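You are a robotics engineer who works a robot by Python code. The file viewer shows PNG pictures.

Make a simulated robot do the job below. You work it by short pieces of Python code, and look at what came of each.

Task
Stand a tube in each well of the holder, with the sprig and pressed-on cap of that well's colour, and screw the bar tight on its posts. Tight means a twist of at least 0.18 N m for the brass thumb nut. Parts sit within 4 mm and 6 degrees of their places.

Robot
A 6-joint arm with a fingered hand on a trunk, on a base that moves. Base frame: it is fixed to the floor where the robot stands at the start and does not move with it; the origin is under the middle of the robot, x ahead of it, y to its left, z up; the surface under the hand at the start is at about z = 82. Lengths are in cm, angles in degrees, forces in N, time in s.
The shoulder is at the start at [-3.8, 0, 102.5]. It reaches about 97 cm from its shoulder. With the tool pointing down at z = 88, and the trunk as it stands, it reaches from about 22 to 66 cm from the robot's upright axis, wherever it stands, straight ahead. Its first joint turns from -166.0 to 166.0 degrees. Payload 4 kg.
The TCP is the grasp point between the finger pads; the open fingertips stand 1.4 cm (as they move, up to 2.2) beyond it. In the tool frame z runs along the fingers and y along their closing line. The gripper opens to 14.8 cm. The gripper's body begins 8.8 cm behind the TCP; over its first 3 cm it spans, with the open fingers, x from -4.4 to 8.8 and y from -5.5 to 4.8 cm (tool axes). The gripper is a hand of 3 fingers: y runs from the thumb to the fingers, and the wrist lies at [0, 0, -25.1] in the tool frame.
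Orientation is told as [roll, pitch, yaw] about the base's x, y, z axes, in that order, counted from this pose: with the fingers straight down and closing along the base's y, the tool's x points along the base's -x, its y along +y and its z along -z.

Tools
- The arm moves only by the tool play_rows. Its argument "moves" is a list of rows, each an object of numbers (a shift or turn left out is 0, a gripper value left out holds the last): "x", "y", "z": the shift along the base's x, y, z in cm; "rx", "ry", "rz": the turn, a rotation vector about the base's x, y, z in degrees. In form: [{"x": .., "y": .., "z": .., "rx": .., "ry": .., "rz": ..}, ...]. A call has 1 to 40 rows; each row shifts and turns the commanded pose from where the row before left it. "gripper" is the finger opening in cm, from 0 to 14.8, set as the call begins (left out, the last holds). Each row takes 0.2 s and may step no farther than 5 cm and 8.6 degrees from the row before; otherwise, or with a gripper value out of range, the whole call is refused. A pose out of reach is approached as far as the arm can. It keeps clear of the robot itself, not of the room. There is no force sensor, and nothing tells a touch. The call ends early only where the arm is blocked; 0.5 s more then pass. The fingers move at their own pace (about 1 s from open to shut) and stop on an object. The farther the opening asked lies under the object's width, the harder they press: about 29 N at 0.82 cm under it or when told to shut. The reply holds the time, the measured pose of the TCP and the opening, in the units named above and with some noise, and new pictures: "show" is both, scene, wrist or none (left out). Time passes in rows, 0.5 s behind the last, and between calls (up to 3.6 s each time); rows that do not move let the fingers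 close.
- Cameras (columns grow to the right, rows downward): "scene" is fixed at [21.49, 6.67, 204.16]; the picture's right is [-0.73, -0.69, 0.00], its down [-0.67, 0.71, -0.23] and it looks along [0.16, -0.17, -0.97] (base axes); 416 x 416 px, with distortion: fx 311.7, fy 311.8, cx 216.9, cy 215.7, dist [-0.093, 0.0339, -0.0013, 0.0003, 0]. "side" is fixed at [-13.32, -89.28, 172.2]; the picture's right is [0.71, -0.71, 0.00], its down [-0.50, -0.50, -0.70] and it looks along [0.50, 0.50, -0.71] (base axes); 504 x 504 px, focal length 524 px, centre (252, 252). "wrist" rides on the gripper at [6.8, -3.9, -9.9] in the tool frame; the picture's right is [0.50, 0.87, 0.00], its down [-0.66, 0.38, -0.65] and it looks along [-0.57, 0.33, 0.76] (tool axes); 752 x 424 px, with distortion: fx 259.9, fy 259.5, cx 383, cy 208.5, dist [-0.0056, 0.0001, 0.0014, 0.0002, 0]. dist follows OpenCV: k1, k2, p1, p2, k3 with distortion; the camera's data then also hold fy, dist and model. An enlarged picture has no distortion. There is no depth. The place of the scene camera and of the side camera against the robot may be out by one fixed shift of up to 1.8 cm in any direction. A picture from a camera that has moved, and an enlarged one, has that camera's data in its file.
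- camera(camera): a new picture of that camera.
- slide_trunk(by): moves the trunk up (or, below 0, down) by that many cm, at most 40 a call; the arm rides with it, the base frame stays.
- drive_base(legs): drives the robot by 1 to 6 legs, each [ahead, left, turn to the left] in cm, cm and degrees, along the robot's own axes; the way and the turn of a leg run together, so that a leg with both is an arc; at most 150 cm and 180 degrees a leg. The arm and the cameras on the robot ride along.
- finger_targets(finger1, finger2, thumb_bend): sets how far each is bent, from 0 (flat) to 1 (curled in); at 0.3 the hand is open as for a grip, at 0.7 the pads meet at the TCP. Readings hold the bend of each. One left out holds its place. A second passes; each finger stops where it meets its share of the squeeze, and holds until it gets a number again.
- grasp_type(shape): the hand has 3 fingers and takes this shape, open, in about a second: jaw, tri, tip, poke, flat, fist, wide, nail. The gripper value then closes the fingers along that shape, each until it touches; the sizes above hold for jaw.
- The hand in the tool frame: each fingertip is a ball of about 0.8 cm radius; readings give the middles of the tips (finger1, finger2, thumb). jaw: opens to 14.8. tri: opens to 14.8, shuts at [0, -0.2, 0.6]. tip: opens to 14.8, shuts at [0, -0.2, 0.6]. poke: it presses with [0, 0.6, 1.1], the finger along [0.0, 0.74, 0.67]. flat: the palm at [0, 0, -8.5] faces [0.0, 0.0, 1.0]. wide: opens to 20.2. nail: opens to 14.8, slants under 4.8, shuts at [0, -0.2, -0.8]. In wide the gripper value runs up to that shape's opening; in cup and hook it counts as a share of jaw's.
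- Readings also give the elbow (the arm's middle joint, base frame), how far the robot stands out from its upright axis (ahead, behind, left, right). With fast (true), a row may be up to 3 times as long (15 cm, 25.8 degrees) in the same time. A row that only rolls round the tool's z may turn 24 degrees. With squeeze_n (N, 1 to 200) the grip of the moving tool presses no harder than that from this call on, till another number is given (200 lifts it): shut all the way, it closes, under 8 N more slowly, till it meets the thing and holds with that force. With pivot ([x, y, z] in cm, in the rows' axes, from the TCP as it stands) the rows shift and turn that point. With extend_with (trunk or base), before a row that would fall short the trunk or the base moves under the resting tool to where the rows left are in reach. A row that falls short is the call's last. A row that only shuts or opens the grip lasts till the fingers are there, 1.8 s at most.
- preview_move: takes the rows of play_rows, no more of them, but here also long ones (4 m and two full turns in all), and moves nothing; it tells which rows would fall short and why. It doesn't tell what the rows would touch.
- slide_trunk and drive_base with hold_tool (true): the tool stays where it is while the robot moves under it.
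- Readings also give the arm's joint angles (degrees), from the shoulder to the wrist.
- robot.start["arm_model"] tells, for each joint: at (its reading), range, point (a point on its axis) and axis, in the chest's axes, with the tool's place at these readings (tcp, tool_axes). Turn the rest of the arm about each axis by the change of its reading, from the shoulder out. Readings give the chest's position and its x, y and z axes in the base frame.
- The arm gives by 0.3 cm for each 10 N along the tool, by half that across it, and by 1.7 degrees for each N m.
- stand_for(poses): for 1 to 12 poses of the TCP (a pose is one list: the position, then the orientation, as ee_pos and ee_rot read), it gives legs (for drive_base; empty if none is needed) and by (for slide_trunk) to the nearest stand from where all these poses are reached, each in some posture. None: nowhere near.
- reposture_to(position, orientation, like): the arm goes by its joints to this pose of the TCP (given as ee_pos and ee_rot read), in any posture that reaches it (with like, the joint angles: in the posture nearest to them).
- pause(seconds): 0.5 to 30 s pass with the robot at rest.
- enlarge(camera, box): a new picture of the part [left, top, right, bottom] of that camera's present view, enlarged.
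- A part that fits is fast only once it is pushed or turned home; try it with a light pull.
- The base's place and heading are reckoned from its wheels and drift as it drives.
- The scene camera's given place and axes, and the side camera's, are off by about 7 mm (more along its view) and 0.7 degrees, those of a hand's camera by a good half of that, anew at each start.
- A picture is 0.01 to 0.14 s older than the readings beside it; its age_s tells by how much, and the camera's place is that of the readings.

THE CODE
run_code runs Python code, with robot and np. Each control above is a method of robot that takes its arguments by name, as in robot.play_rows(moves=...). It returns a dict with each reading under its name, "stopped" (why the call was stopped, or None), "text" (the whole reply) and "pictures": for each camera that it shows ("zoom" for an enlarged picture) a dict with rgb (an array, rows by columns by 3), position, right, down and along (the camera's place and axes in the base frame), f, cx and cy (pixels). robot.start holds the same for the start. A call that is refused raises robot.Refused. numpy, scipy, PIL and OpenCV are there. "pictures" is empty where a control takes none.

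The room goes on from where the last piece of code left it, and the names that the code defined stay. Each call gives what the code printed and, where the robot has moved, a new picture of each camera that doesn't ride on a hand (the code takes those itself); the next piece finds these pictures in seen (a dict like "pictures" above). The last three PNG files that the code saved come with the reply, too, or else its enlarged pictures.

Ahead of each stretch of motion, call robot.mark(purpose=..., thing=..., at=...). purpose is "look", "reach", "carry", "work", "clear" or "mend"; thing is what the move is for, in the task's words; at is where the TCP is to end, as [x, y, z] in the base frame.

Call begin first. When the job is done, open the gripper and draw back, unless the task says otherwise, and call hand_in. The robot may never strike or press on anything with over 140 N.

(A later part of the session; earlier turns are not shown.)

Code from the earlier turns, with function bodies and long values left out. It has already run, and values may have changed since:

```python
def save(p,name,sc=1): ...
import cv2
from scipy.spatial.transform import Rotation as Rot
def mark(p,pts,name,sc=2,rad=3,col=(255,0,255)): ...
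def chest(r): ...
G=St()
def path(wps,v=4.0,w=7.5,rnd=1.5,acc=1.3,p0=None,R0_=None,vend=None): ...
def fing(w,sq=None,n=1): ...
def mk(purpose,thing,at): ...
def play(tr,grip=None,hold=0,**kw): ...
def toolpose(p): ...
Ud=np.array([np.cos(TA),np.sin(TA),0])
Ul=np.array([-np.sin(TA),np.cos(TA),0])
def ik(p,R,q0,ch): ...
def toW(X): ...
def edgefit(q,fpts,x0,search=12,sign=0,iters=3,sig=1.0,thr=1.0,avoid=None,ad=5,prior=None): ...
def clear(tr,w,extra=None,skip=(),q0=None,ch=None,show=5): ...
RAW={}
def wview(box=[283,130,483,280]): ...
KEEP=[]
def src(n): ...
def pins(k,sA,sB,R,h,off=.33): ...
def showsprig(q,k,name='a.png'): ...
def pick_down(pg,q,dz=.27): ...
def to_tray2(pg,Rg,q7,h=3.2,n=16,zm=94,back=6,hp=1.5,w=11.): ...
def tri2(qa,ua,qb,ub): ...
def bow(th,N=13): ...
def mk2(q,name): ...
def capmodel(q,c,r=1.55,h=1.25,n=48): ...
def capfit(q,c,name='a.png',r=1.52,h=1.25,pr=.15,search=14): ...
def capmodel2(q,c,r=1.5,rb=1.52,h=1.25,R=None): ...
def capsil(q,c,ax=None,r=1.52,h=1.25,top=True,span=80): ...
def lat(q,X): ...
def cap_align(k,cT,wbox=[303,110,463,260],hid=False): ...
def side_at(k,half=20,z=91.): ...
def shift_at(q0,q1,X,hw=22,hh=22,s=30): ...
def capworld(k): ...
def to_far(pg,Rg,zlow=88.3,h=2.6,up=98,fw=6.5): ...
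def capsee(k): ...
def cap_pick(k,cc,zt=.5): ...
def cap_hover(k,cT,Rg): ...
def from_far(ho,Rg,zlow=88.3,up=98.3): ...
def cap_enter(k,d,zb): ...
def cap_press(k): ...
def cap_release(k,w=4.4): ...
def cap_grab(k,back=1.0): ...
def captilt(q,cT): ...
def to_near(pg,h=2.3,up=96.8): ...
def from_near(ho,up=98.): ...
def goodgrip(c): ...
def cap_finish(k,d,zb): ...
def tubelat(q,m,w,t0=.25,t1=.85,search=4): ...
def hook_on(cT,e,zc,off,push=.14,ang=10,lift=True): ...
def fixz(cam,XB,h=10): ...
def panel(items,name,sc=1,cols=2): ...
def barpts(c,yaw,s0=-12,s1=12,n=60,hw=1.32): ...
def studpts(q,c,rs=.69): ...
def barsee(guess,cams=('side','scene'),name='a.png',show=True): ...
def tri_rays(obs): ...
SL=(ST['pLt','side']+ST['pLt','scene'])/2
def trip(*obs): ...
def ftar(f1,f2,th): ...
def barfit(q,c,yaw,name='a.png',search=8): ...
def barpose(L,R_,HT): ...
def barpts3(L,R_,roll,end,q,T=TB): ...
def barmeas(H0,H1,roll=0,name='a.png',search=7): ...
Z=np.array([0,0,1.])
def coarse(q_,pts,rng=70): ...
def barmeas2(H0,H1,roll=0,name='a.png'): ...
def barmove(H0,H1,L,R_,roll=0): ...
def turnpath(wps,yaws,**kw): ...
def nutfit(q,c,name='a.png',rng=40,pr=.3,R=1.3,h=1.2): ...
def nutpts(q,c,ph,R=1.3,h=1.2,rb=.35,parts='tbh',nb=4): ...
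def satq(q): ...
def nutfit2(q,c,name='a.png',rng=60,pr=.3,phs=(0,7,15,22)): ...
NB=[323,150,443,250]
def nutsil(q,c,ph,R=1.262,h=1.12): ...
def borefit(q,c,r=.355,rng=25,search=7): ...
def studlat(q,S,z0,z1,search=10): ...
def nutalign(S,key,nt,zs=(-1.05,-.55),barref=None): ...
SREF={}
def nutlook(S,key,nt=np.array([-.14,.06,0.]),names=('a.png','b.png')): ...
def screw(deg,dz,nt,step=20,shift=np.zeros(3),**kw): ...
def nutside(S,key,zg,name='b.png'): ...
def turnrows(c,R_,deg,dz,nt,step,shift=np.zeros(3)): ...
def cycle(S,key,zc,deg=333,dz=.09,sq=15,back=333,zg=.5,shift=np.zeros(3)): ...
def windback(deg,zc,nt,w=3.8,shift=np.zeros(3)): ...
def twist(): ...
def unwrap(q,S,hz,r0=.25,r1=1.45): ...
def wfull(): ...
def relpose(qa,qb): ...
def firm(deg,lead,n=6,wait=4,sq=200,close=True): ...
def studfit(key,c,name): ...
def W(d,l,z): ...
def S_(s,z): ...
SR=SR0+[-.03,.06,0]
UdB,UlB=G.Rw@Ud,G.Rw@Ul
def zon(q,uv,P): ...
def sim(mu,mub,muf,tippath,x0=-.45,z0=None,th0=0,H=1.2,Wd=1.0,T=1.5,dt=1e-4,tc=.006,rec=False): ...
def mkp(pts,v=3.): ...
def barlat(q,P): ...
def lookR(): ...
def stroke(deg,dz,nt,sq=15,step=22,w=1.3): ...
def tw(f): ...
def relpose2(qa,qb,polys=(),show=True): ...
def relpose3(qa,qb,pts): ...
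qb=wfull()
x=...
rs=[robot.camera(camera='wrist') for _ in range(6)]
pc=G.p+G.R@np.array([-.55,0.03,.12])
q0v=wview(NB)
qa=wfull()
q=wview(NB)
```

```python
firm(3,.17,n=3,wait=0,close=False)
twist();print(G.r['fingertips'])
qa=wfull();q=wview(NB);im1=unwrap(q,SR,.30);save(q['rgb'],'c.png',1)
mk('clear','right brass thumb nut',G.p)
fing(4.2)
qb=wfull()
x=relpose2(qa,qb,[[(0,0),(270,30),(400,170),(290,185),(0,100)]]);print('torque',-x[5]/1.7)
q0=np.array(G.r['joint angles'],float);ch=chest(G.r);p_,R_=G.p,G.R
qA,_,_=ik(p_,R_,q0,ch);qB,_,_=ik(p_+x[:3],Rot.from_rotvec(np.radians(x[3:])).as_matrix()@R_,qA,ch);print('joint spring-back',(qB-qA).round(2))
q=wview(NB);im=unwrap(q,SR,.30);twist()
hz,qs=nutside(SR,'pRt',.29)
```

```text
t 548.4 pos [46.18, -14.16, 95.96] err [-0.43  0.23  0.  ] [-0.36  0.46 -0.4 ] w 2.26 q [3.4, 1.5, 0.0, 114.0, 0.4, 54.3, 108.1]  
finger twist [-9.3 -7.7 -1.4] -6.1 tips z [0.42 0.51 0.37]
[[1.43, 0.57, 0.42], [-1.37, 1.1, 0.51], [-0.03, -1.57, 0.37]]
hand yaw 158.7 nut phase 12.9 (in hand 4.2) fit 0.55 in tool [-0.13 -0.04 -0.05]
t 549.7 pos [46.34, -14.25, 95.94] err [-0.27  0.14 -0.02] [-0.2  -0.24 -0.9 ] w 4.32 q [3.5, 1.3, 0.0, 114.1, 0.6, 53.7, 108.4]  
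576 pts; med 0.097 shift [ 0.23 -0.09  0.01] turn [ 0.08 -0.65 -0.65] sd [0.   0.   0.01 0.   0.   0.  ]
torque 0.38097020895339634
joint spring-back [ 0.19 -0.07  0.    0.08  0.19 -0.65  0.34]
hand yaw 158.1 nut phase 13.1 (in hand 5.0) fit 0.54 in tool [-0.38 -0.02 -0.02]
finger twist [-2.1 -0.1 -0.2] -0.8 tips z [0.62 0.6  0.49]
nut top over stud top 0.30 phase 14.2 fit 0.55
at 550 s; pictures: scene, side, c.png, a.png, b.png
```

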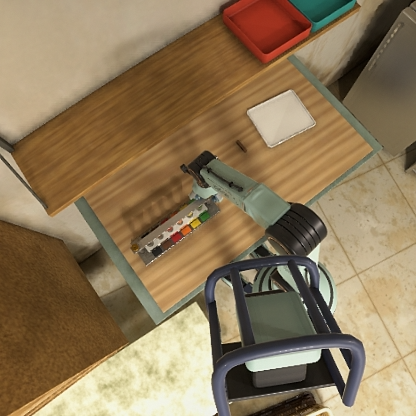

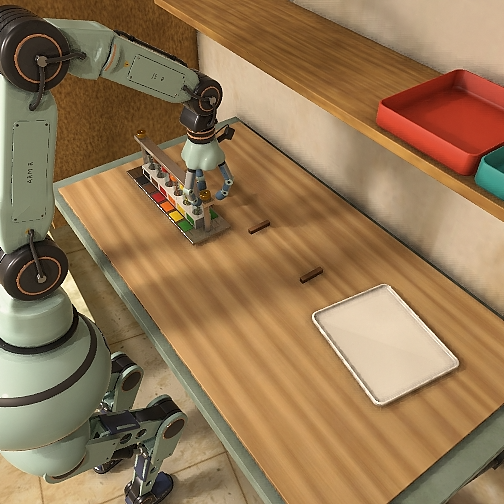

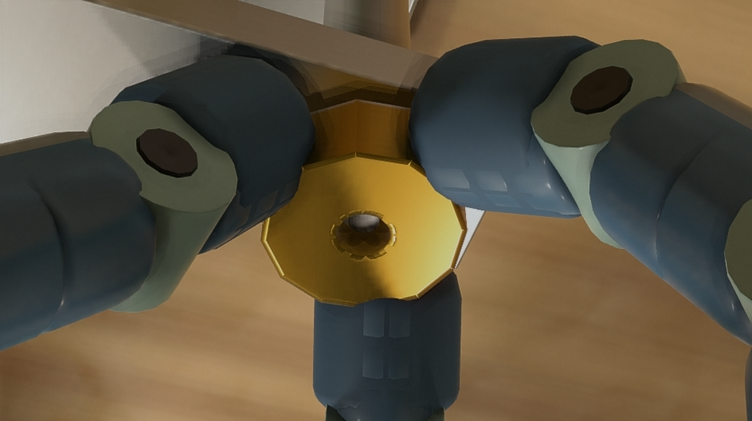

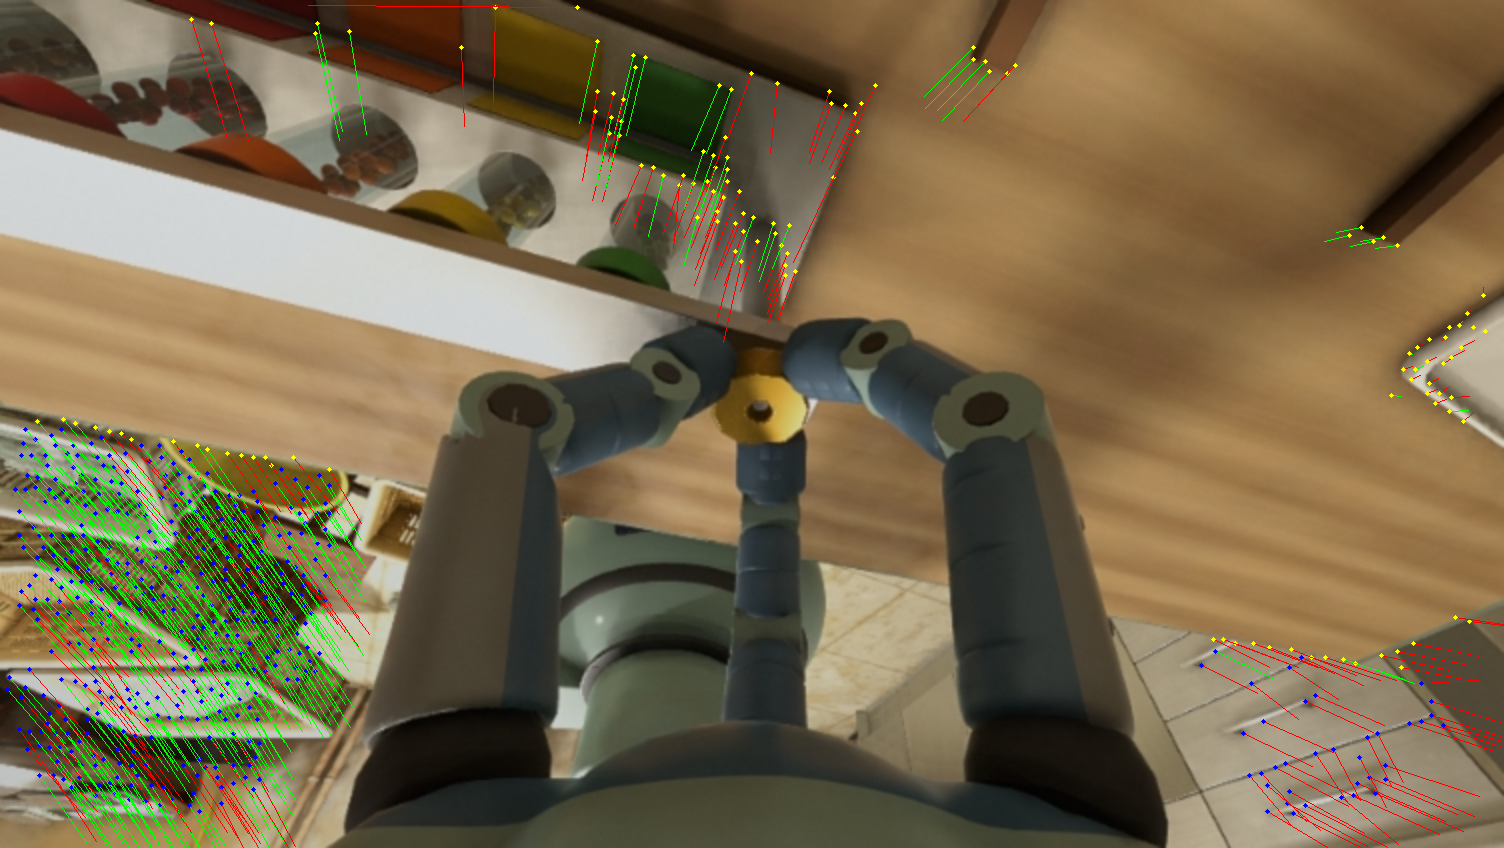

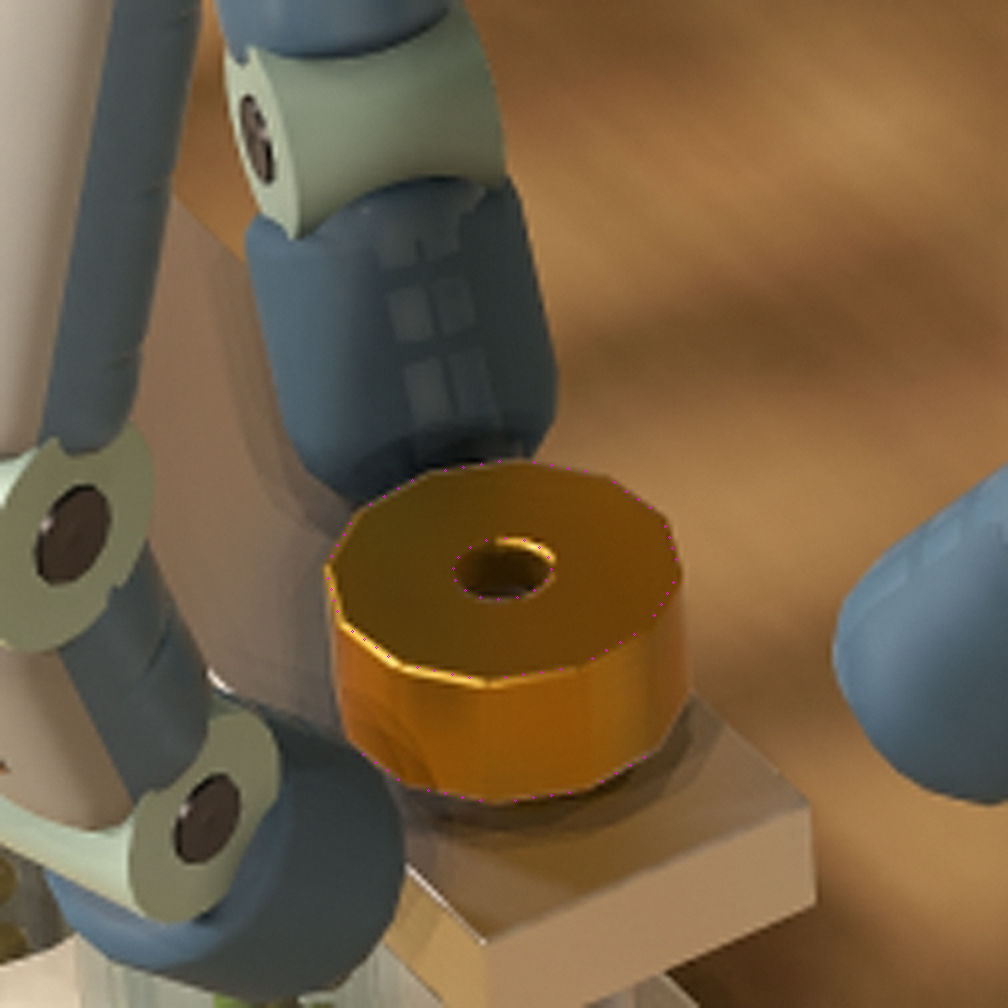

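```python
print(len(KEEP))
for i,q in enumerate(KEEP):
    if id(q) in RAW:
        a,B=toolpose(RAW[id(q)])
        if np.linalg.norm(a[:2]-SL[:2])<1.2 and a[2]<97:
            print(i,a.round(2),round(np.degrees(np.arctan2(B[1,1],B[0,1]))-90,1)%360,q['rgb'].shape,round(q['f']))
```

```text
193
118 [50.78 17.42 96.62] 353.3 (421, 752, 3) 991
119 [51.09 17.56 96.33] 233.7 (421, 752, 3) 991
120 [51.17 17.39 96.38] 140.8 (421, 752, 3) 991
121 [50.98 17.19 96.53] 113.69999999999999 (421, 752, 3) 1091
122 [51.19 17.43 96.32] 140.4 (421, 752, 3) 1091
123 [51.01 17.28 96.38] 113.5 (421, 752, 3) 1091
124 [51.18 17.41 96.06] 140.3 (421, 752, 3) 1091
125 [51.14 17.36 96.11] 113.6 (421, 752, 3) 1091
126 [51.21 17.29 95.89] 140.1 (421, 752, 3) 1091
127 [51.01 17.31 96.08] 113.4 (421, 752, 3) 1091
128 [50.91 17.35 95.92] 353.2 (421, 752, 3) 1091
129 [50.99 17.42 95.93] 233.7 (421, 752, 3) 1091
130 [50.97 17.35 96.  ] 188.4 (421, 752, 3) 1091
131 [50.88 17.53 95.99] 141.7 (421, 752, 3) 1091
132 [50.92 17.45 96.22] 293.5 (421, 752, 3) 1091
133 [51.29 17.66 96.01] 198.9 (421, 752, 3) 1091
134 [51.29 17.66 96.01] 198.9 (424, 752, 3) 260
135 [50.86 17.25 95.86] 198.5 (424, 752, 3) 260
136 [50.86 17.25 95.86] 198.5 (421, 752, 3) 1091
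137 [50.86 17.25 95.86] 198.5 (421, 752, 3) 1091
138 [50.86 17.25 95.86] 198.5 (424, 752, 3) 260
139 [50.9  17.28 95.94] 179.4 (421, 752, 3) 1091
140 [50.9  17.28 95.94] 179.4 (424, 752, 3) 260
141 [50.88 17.39 96.25] 179.3 (424, 752, 3) 260
142 [50.88 17.39 96.25] 179.3 (421, 752, 3) 1091
143 [51.   17.49 96.03] 159.9 (421, 752, 3) 1091
144 [51.   17.49 96.03] 159.9 (424, 752, 3) 260
145 [51.23 17.26 96.2 ] 159.5 (424, 752, 3) 260
146 [51.23 17.26 96.2 ] 159.5 (421, 752, 3) 1091
at 550 s; pictures: none, as the robot has not moved
```

```python
qaR,qbR=qa,qb
def jsb(x,li):
    p_,R_,r=G.log[li];q0=np.array(r['joint angles'],float);ch=chest(r)
    qA,_,_=ik(p_,R_,q0,ch);qB,_,_=ik(p_+x[:3],Rot.from_rotvec(np.radians(x[3:])).as_matrix()@R_,qA,ch);print('joint spring-back',(qB-qA).round(2),'read',np.array(G.log[li][2]['joint angles'])-np.array(G.log[li-1][2]['joint angles']))
for ia,ib,li in[(134,135,216),(140,141,218),(144,145,220)]:
    x=relpose2(KEEP[ia],KEEP[ib],show=(ia==144));jsb(x,li)
for i in[128,129,130,131,132,133,136,139,142,143,146]:
    print(i,end=' ');unwrap(KEEP[i],SL,.33)
```

```text
512 pts; med 0.152 shift [-0.27 -0.44  0.04] turn [-0.18  0.09 -0.22] sd [0.01 0.01 0.01 0.01 0.01 0.01]
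joint spring-back [ 0.18 -0.61  0.    0.93 -0.09 -0.15  0.12] read [ 0.1 -0.4  0.   0.6 -0.1  0.   0.1]
494 pts; med 0.138 shift [0.1  0.07 0.25] turn [ 0.07 -0.09 -0.13] sd [0.01 0.01 0.01 0.01 0.01 0.  ]
joint spring-back [-0.03 -0.01  0.   -0.41  0.03  0.31  0.1 ] read [-0.1  0.   0.  -0.4  0.   0.2  0.1]
497 pts; med 0.19 shift [ 0.41 -0.2   0.12] turn [-0.04 -0.14 -0.54] sd [0.01 0.01 0.01 0.01 0.01 0.  ]
joint spring-back [ 0.37  0.2   0.   -0.61 -0.04  0.27  0.15] read [ 0.1  0.1  0.  -0.3 -0.1  0.1  0.4]
128 hand yaw 353.2 nut phase 23.5 (in hand 0.3) fit 0.69 in tool [ 0.06  0.01 -0.11]
129 hand yaw 233.7 nut phase 25.7 (in hand 2.0) fit 0.55 in tool [ 0.13  0.01 -0.07]
130 hand yaw 188.4 nut phase 16.2 (in hand 7.8) fit 0.53 in tool [0.15 0.05 0.07]
131 hand yaw 141.7 nut phase 5.8 (in hand 14.1) fit 0.49 in tool [ 0.25  0.03 -0.05]
132 hand yaw 293.5 nut phase 5.6 (in hand 12.1) fit 0.74 in tool [0.08 0.11 0.16]
133 hand yaw 198.9 nut phase 11.7 (in hand 22.9) fit 0.54 in tool [-0.31  0.3   0.18]
136 hand yaw 198.5 nut phase 10.5 (in hand 22.0) fit 0.64 in tool [ 0.17 -0.1   0.07]
139 hand yaw 179.4 nut phase 11.0 (in hand 11.6) fit 0.46 in tool [ 0.21 -0.13 -0.07]
142 hand yaw 179.3 nut phase 10.5 (in hand 11.2) fit 0.71 in tool [ 0.12 -0.07  0.14]
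143 hand yaw 159.9 nut phase 10.9 (in hand 1.0) fit 0.53 in tool [ 0.29 -0.06  0.08]
146 hand yaw 159.5 nut phase 10.5 (in hand 1.0) fit 0.55 in tool [-0.15 -0.11  0.2 ]
at 550 s; pictures: a.png
```

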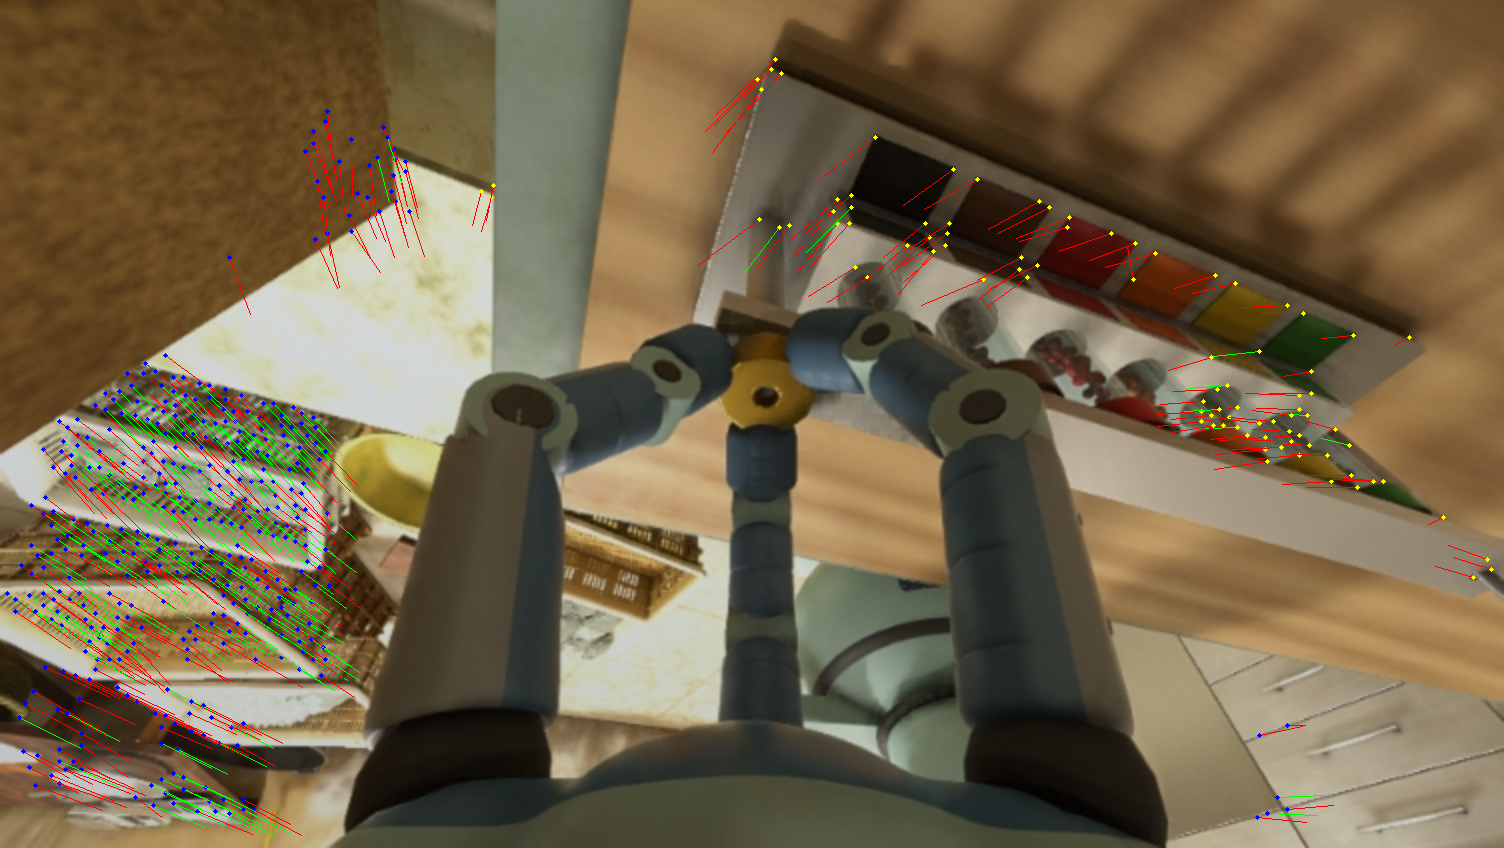

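```python
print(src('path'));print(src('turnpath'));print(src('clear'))
print(toW(G.p)@Ud,toW(G.p)@Ul)
```

```text
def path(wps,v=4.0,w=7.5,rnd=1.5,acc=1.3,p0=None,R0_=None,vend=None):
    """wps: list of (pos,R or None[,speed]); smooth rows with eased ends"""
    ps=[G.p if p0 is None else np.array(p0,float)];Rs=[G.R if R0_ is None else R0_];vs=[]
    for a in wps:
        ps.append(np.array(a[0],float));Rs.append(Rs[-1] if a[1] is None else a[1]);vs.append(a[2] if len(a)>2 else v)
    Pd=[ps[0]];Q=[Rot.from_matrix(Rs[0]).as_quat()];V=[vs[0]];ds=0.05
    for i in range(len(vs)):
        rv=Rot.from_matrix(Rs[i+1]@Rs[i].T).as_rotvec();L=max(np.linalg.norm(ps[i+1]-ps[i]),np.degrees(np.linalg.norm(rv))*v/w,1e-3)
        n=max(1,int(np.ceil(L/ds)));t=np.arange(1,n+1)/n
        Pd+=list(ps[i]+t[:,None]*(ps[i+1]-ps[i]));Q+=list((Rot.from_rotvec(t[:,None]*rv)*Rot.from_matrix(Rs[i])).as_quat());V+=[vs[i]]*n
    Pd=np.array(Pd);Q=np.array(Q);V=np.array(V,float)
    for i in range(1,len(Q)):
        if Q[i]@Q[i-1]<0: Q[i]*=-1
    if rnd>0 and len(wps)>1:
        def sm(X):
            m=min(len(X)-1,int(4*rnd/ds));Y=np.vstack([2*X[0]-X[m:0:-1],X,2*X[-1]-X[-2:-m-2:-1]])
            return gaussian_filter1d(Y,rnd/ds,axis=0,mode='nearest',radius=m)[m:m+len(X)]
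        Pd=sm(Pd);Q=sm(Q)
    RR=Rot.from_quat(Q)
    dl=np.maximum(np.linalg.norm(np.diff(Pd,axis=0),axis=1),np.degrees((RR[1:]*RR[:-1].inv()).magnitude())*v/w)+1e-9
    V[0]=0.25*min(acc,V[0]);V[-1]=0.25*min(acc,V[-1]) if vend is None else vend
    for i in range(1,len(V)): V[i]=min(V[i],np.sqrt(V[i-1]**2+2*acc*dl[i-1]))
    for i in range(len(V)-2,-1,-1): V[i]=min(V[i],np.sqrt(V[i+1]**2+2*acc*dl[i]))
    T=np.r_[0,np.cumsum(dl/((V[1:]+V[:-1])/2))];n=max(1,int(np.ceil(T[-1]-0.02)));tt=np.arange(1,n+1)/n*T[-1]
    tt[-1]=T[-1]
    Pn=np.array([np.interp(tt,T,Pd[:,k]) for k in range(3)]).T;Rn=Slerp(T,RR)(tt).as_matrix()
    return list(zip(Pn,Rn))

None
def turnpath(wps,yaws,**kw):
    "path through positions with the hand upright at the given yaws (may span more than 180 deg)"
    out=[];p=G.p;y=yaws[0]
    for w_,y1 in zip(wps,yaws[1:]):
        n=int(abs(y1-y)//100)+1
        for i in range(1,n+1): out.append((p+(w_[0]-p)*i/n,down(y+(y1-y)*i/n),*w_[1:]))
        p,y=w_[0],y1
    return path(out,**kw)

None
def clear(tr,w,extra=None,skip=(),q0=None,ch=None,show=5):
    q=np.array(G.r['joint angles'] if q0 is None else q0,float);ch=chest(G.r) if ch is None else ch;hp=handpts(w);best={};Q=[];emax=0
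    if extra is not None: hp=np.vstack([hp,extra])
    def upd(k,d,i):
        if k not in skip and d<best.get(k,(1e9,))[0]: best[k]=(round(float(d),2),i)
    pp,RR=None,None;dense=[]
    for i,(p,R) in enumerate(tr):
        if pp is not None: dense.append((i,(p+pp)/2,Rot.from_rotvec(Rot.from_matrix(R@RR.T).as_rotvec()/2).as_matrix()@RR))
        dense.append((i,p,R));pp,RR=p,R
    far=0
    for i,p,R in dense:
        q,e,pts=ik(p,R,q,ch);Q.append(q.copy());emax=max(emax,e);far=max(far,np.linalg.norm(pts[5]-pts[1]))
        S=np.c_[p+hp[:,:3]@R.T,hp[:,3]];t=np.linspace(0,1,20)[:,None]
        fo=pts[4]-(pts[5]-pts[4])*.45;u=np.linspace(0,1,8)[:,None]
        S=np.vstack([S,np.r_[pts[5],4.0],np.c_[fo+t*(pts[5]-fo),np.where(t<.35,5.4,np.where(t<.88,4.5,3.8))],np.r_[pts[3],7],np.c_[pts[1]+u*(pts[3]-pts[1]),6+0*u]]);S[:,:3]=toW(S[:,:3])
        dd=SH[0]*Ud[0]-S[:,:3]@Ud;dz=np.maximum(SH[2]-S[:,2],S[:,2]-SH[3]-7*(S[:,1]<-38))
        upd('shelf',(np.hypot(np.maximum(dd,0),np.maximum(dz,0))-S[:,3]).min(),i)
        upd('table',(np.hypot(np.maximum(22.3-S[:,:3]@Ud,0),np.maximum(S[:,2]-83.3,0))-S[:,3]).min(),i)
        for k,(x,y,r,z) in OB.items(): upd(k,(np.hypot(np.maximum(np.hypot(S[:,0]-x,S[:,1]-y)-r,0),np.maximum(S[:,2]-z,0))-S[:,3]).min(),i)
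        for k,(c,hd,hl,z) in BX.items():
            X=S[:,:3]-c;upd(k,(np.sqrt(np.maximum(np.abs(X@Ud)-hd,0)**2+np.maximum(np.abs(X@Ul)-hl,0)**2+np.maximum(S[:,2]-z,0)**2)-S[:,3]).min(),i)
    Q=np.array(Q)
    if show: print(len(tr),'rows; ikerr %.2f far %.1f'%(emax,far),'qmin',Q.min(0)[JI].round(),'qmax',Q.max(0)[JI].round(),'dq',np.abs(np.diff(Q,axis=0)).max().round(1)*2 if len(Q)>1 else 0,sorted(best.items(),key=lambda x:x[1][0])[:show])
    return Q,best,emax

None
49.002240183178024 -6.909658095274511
at 550 s; pictures: none, as the robot has not moved
```

```python
p1=G.p+Z*5;p2=G.p+Z*12-UdB*9-UlB*5
tr=path([(p1,None,2.5),(p2,None)],v=4,rnd=1.2)
Q,best,e=clear(tr,4.2)
assert e<.2 and best['shelf'][0]>1.5
mk('clear','right brass thumb nut',p2)
play(tr)
qs=fixz('side',(SL+SR)/2-Z*6,h=62);save(qs['rgb'],'a.png',1)
qc=fixz('scene',(SL+SR)/2-Z*6,h=62);save(qc['rgb'],'b.png',1)
q=wfull();save(q['rgb'],'c.png',2)
```

```text
8 rows; ikerr 0.00 far 47.7 qmin [  4. -18. 110.   1.  55.  98.] qmax [ 13.   1. 116.   3.  72. 107.] dq 5.0 [('bar', (0.77, 0)), ('studR', (1.39, 0)), ('tG', (2.05, 0)), ('postR', (2.26, 0)), ('tY', (4.68, 0))]
t 551.7 pos [36.51, -17.9, 107.78] err [-0.42 -0.   -0.18] [-0.24 -0.34 -0.9 ] w 4.24 q [13.0, -19.0, 0.0, 116.9, 2.3, 71.3, 98.7]
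at 552 s; pictures: scene, side, a.png, b.png, c.png
```

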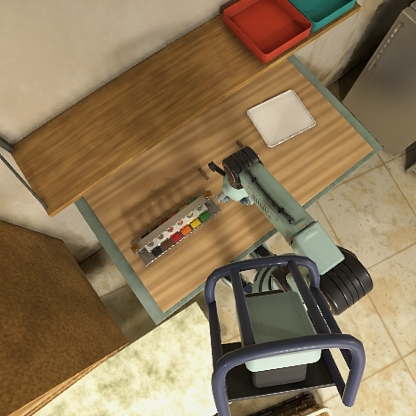

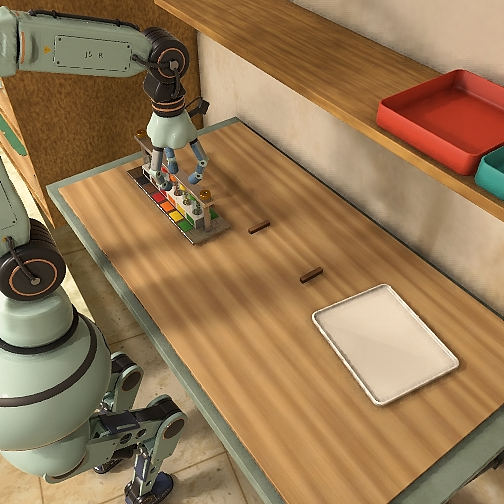

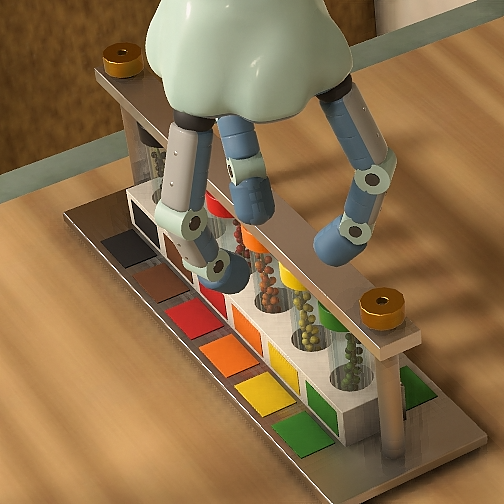

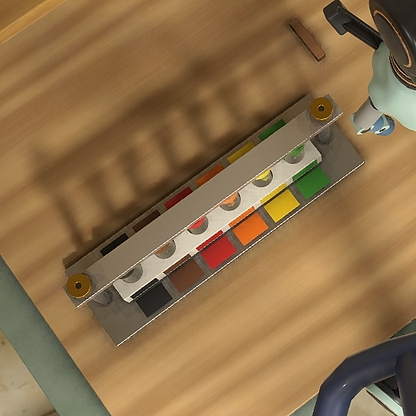

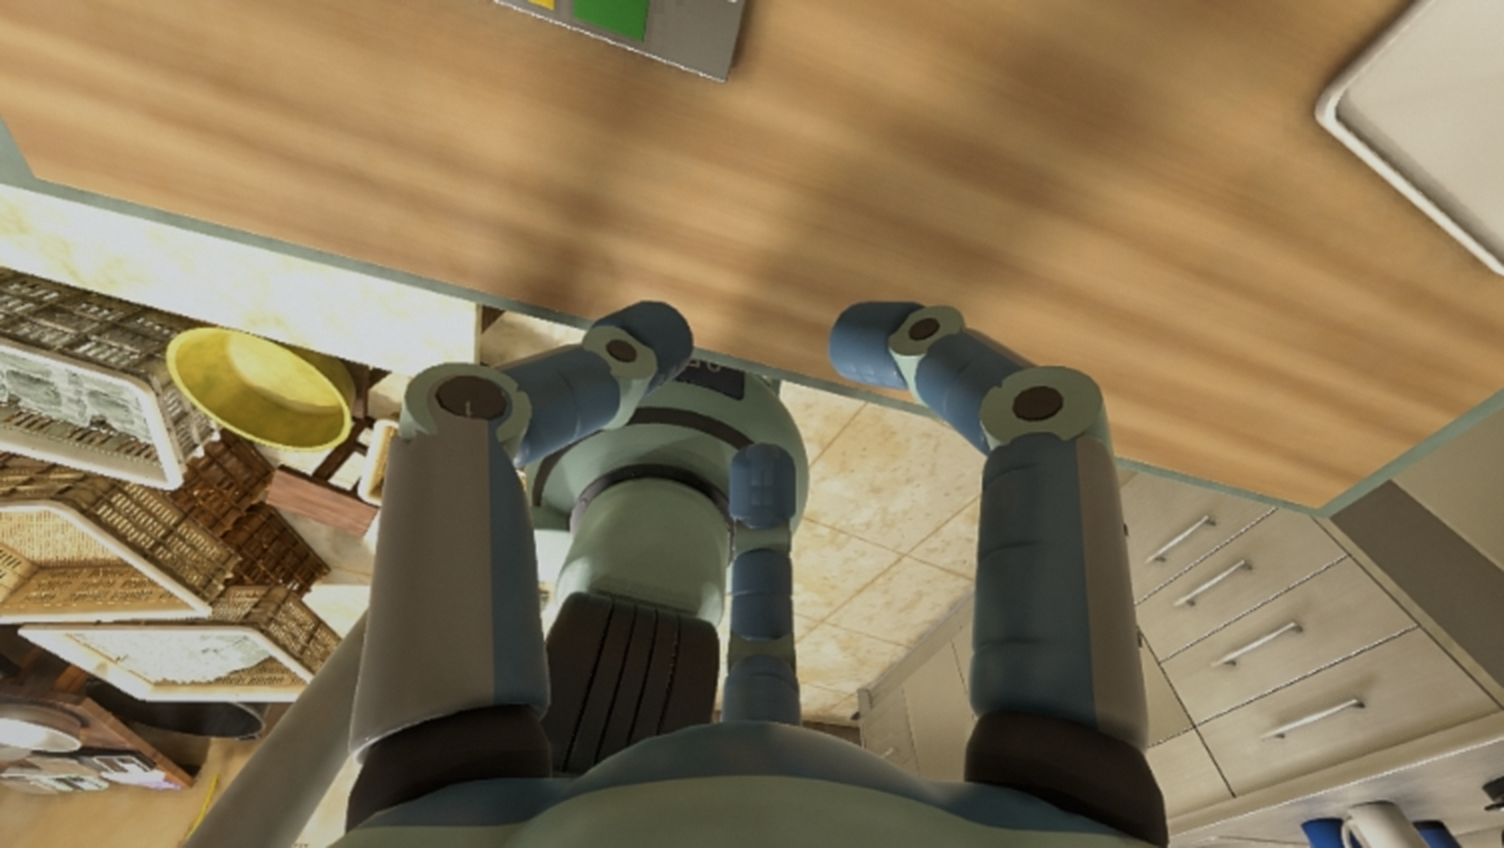

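```python
s0=robot.start['pictures'];
a=np.hstack([s0['side']['rgb'],seen['side']['rgb']]);b=np.hstack([s0['scene']['rgb'],seen['scene']['rgb']])
b=cv2.resize(b,(a.shape[1],int(b.shape[0]*a.shape[1]/b.shape[1])));save(np.vstack([a,b]),'a.png',1.5)
nutside(SL,'pLt',.33,'b.png');nutside(SR,'pRt',.3,'c.png')
```

```text
nut top over stud top 0.38 phase 4.8 fit 0.30
nut top over stud top 0.30 phase 13.3 fit 0.56
at 552 s; pictures: a.png, b.png, c.png
```

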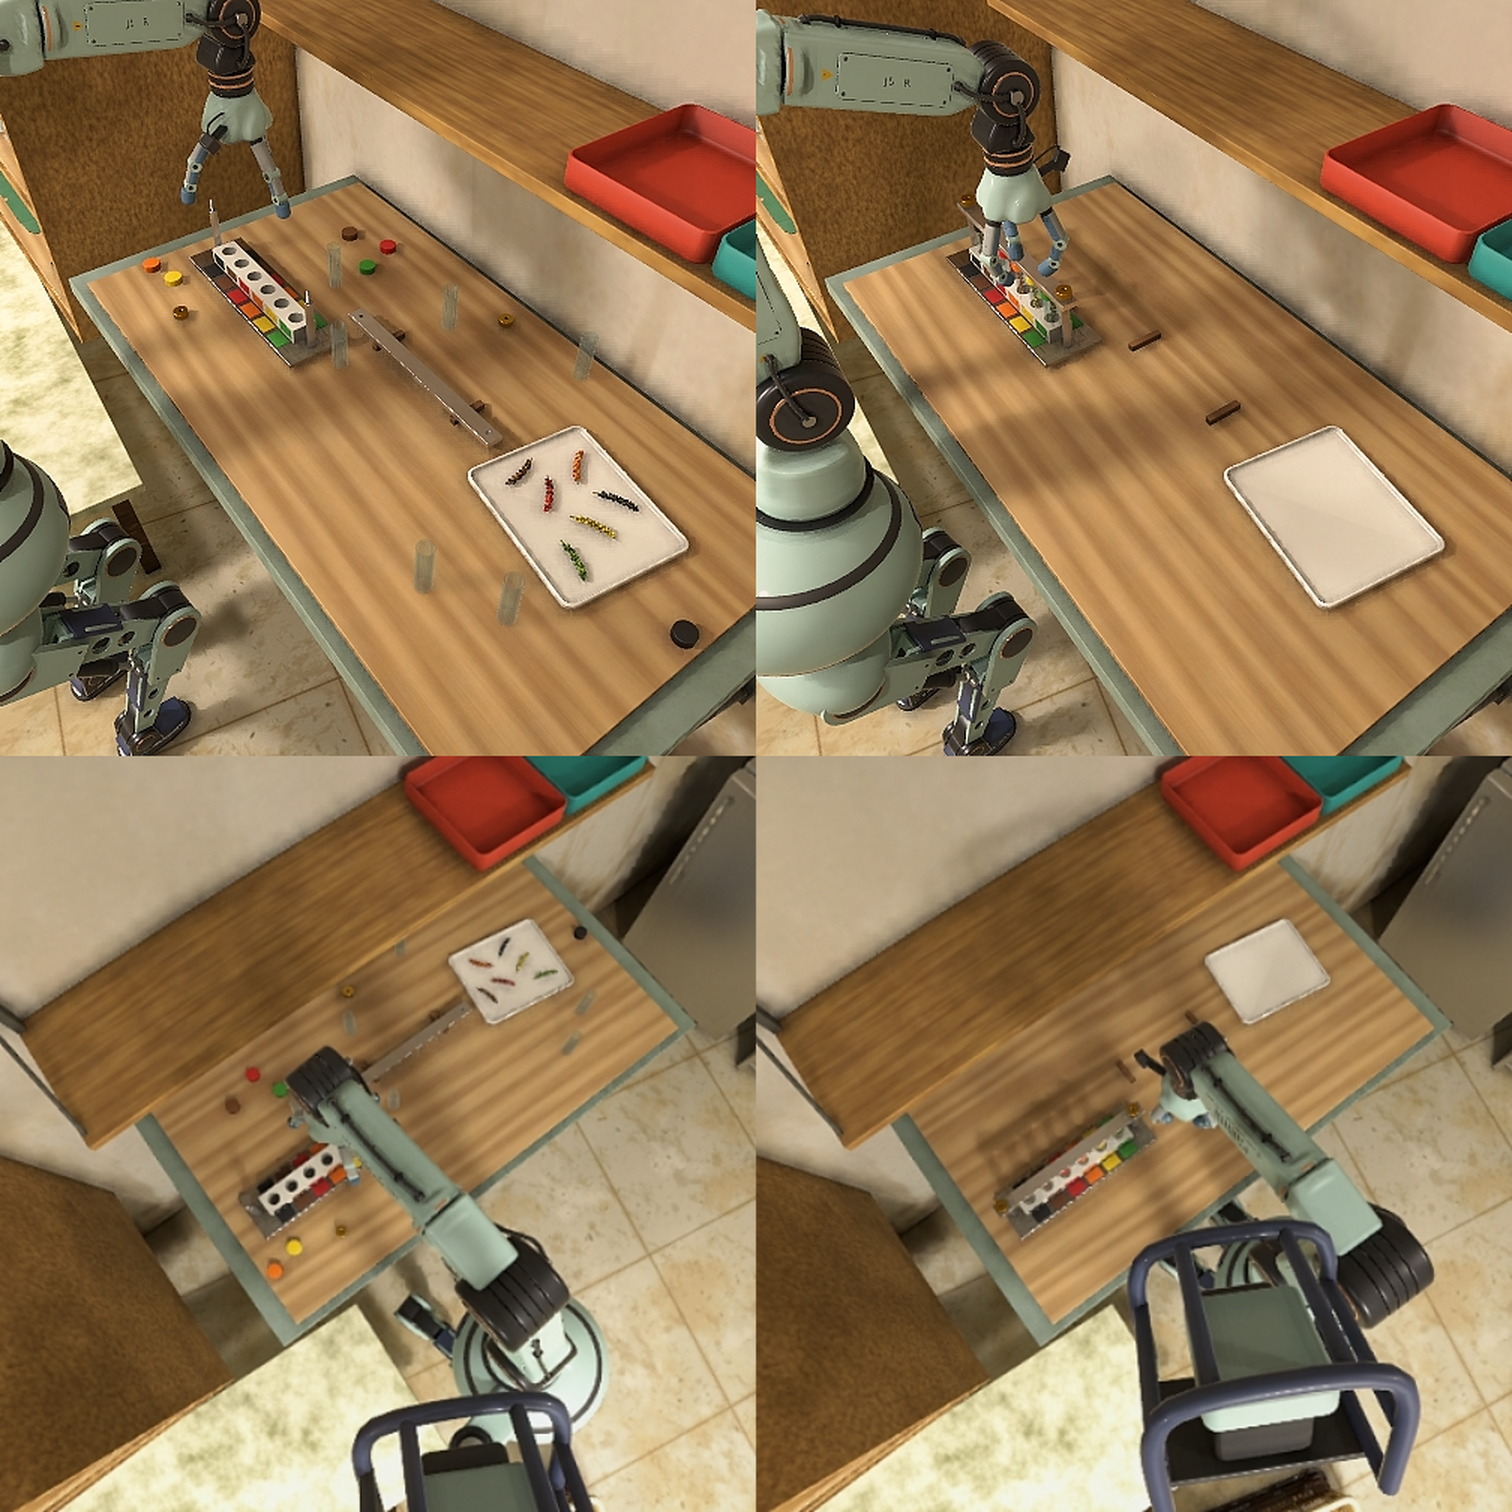

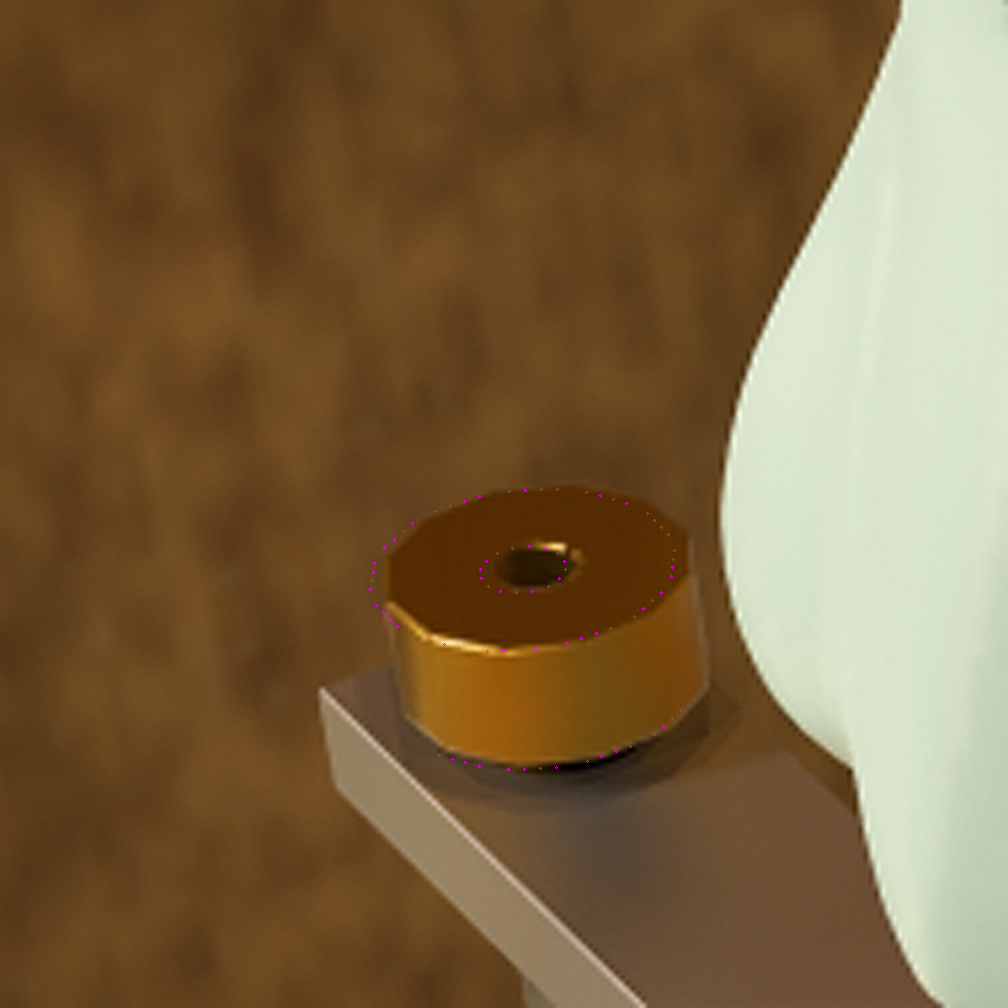

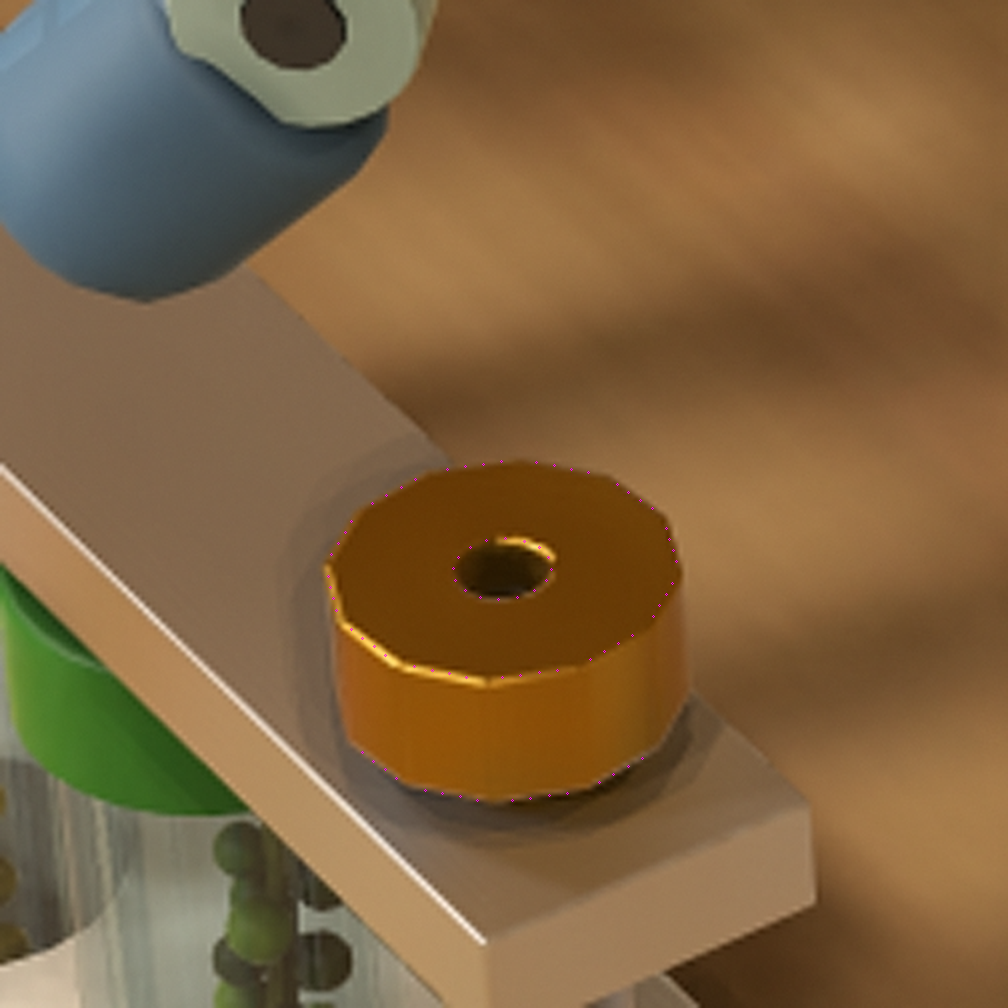

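```python
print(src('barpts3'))
H=[SREF['pLt']*[1,1,0]+Z*94.52,SREF['pRt']*[1,1,0]+Z*94.52];it=[]
for i in(0,1):
    q_=fixz('side',H[i]+Z*.5,h=12)
    sh=lambda x:np.r_[x[:2],0]
    x,e,fr,E=edgefit(q_,lambda x:barpts3(H[0]+sh(x),H[1]+sh(x),0,i,q_),[1e-3,1e-3],search=14,thr=.5,sig=1.2)
    c=H[i]+sh(x);print('bar shift',x.round(3),round(fr,2))
    best=None
    for ph in(0,10,20):
        y,e,f2,E=edgefit(q_,lambda y:nutpts(q_,c+Z*y[0]+q_['right']*y[2],y[1],1.27,1.12,parts='tb'),[1.45,ph+.1,1e-3],search=10,thr=1.)
        if best is None or f2>best[1]: best=(y,f2)
    y,f2=best;print('nut top over bar, phase, sideways',y.round(3),round(f2,2))
    P=np.vstack([barpts3(H[0]+sh(x),H[1]+sh(x),0,i,q_)[0],nutpts(q_,c+Z*y[0]+q_['right']*y[2],y[1],1.27,1.12,parts='tb')[0]]);mark(q_,P,'ab'[i]+'.png',rad=1)
```

```text
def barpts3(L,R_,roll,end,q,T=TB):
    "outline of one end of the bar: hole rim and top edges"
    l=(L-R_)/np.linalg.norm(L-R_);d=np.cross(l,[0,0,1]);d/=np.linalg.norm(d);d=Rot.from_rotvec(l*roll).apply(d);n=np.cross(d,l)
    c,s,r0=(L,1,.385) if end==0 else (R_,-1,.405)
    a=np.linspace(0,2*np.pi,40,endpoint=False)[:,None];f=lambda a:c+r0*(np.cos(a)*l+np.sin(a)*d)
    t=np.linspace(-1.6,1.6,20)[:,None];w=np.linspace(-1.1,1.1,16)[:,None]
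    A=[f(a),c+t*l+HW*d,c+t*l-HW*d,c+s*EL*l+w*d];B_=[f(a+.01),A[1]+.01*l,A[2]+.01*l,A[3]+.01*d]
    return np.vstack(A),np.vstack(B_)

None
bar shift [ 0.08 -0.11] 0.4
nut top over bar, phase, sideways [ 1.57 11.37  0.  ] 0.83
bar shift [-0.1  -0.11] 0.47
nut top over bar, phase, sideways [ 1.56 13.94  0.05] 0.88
at 552 s; pictures: a.png, b.png
```

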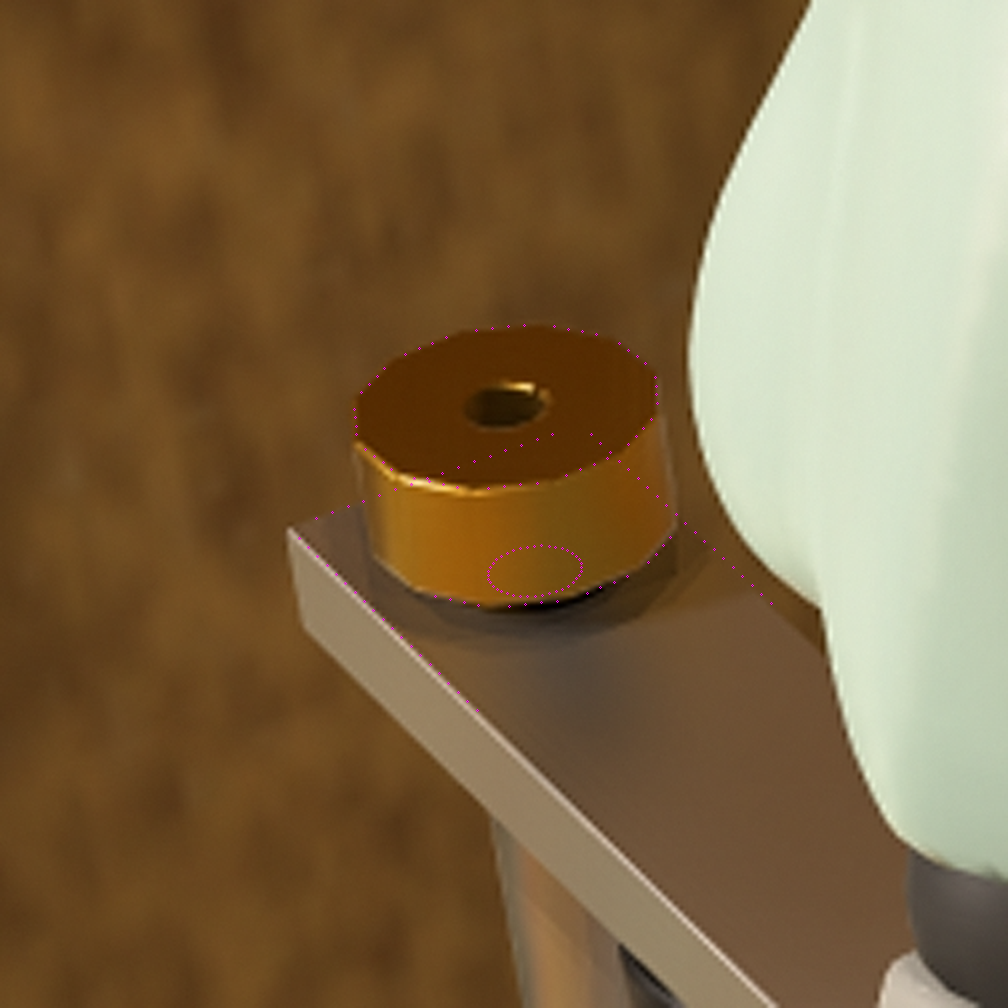

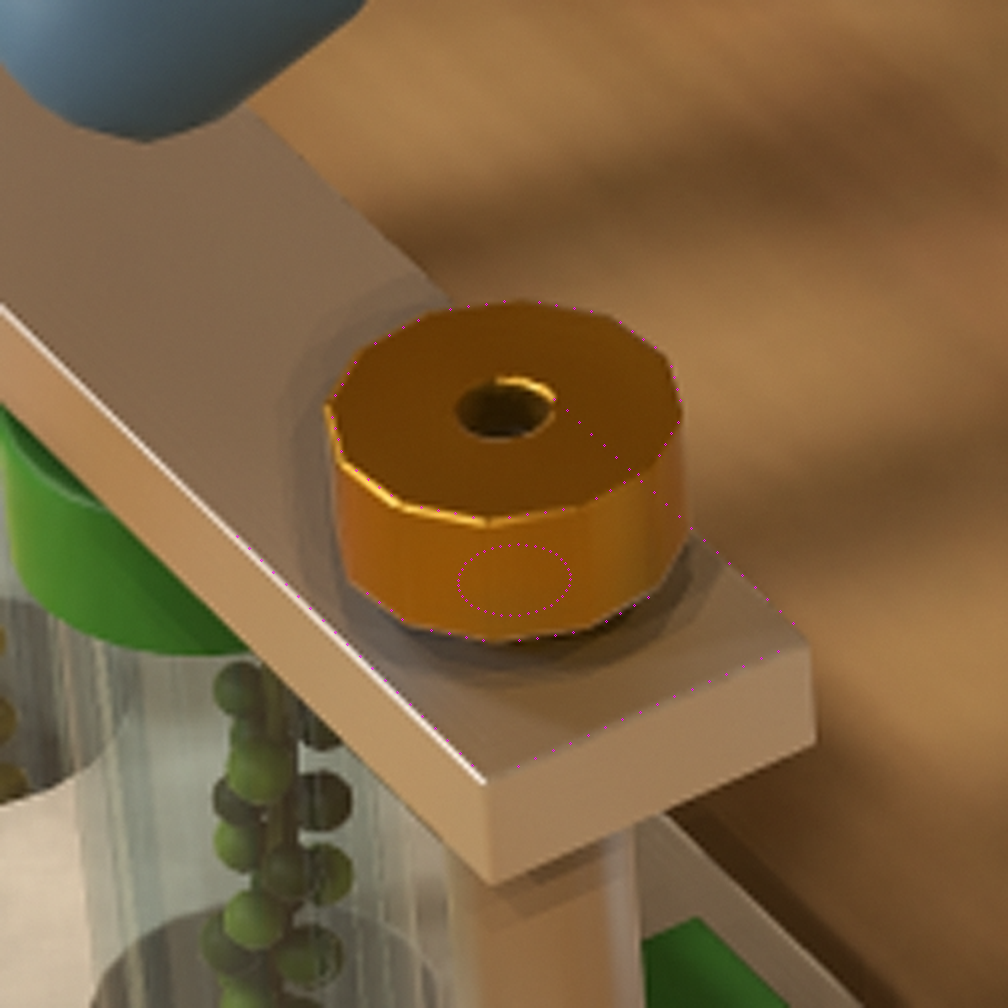

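Request:
hand_in()

```text
Handed in.
```

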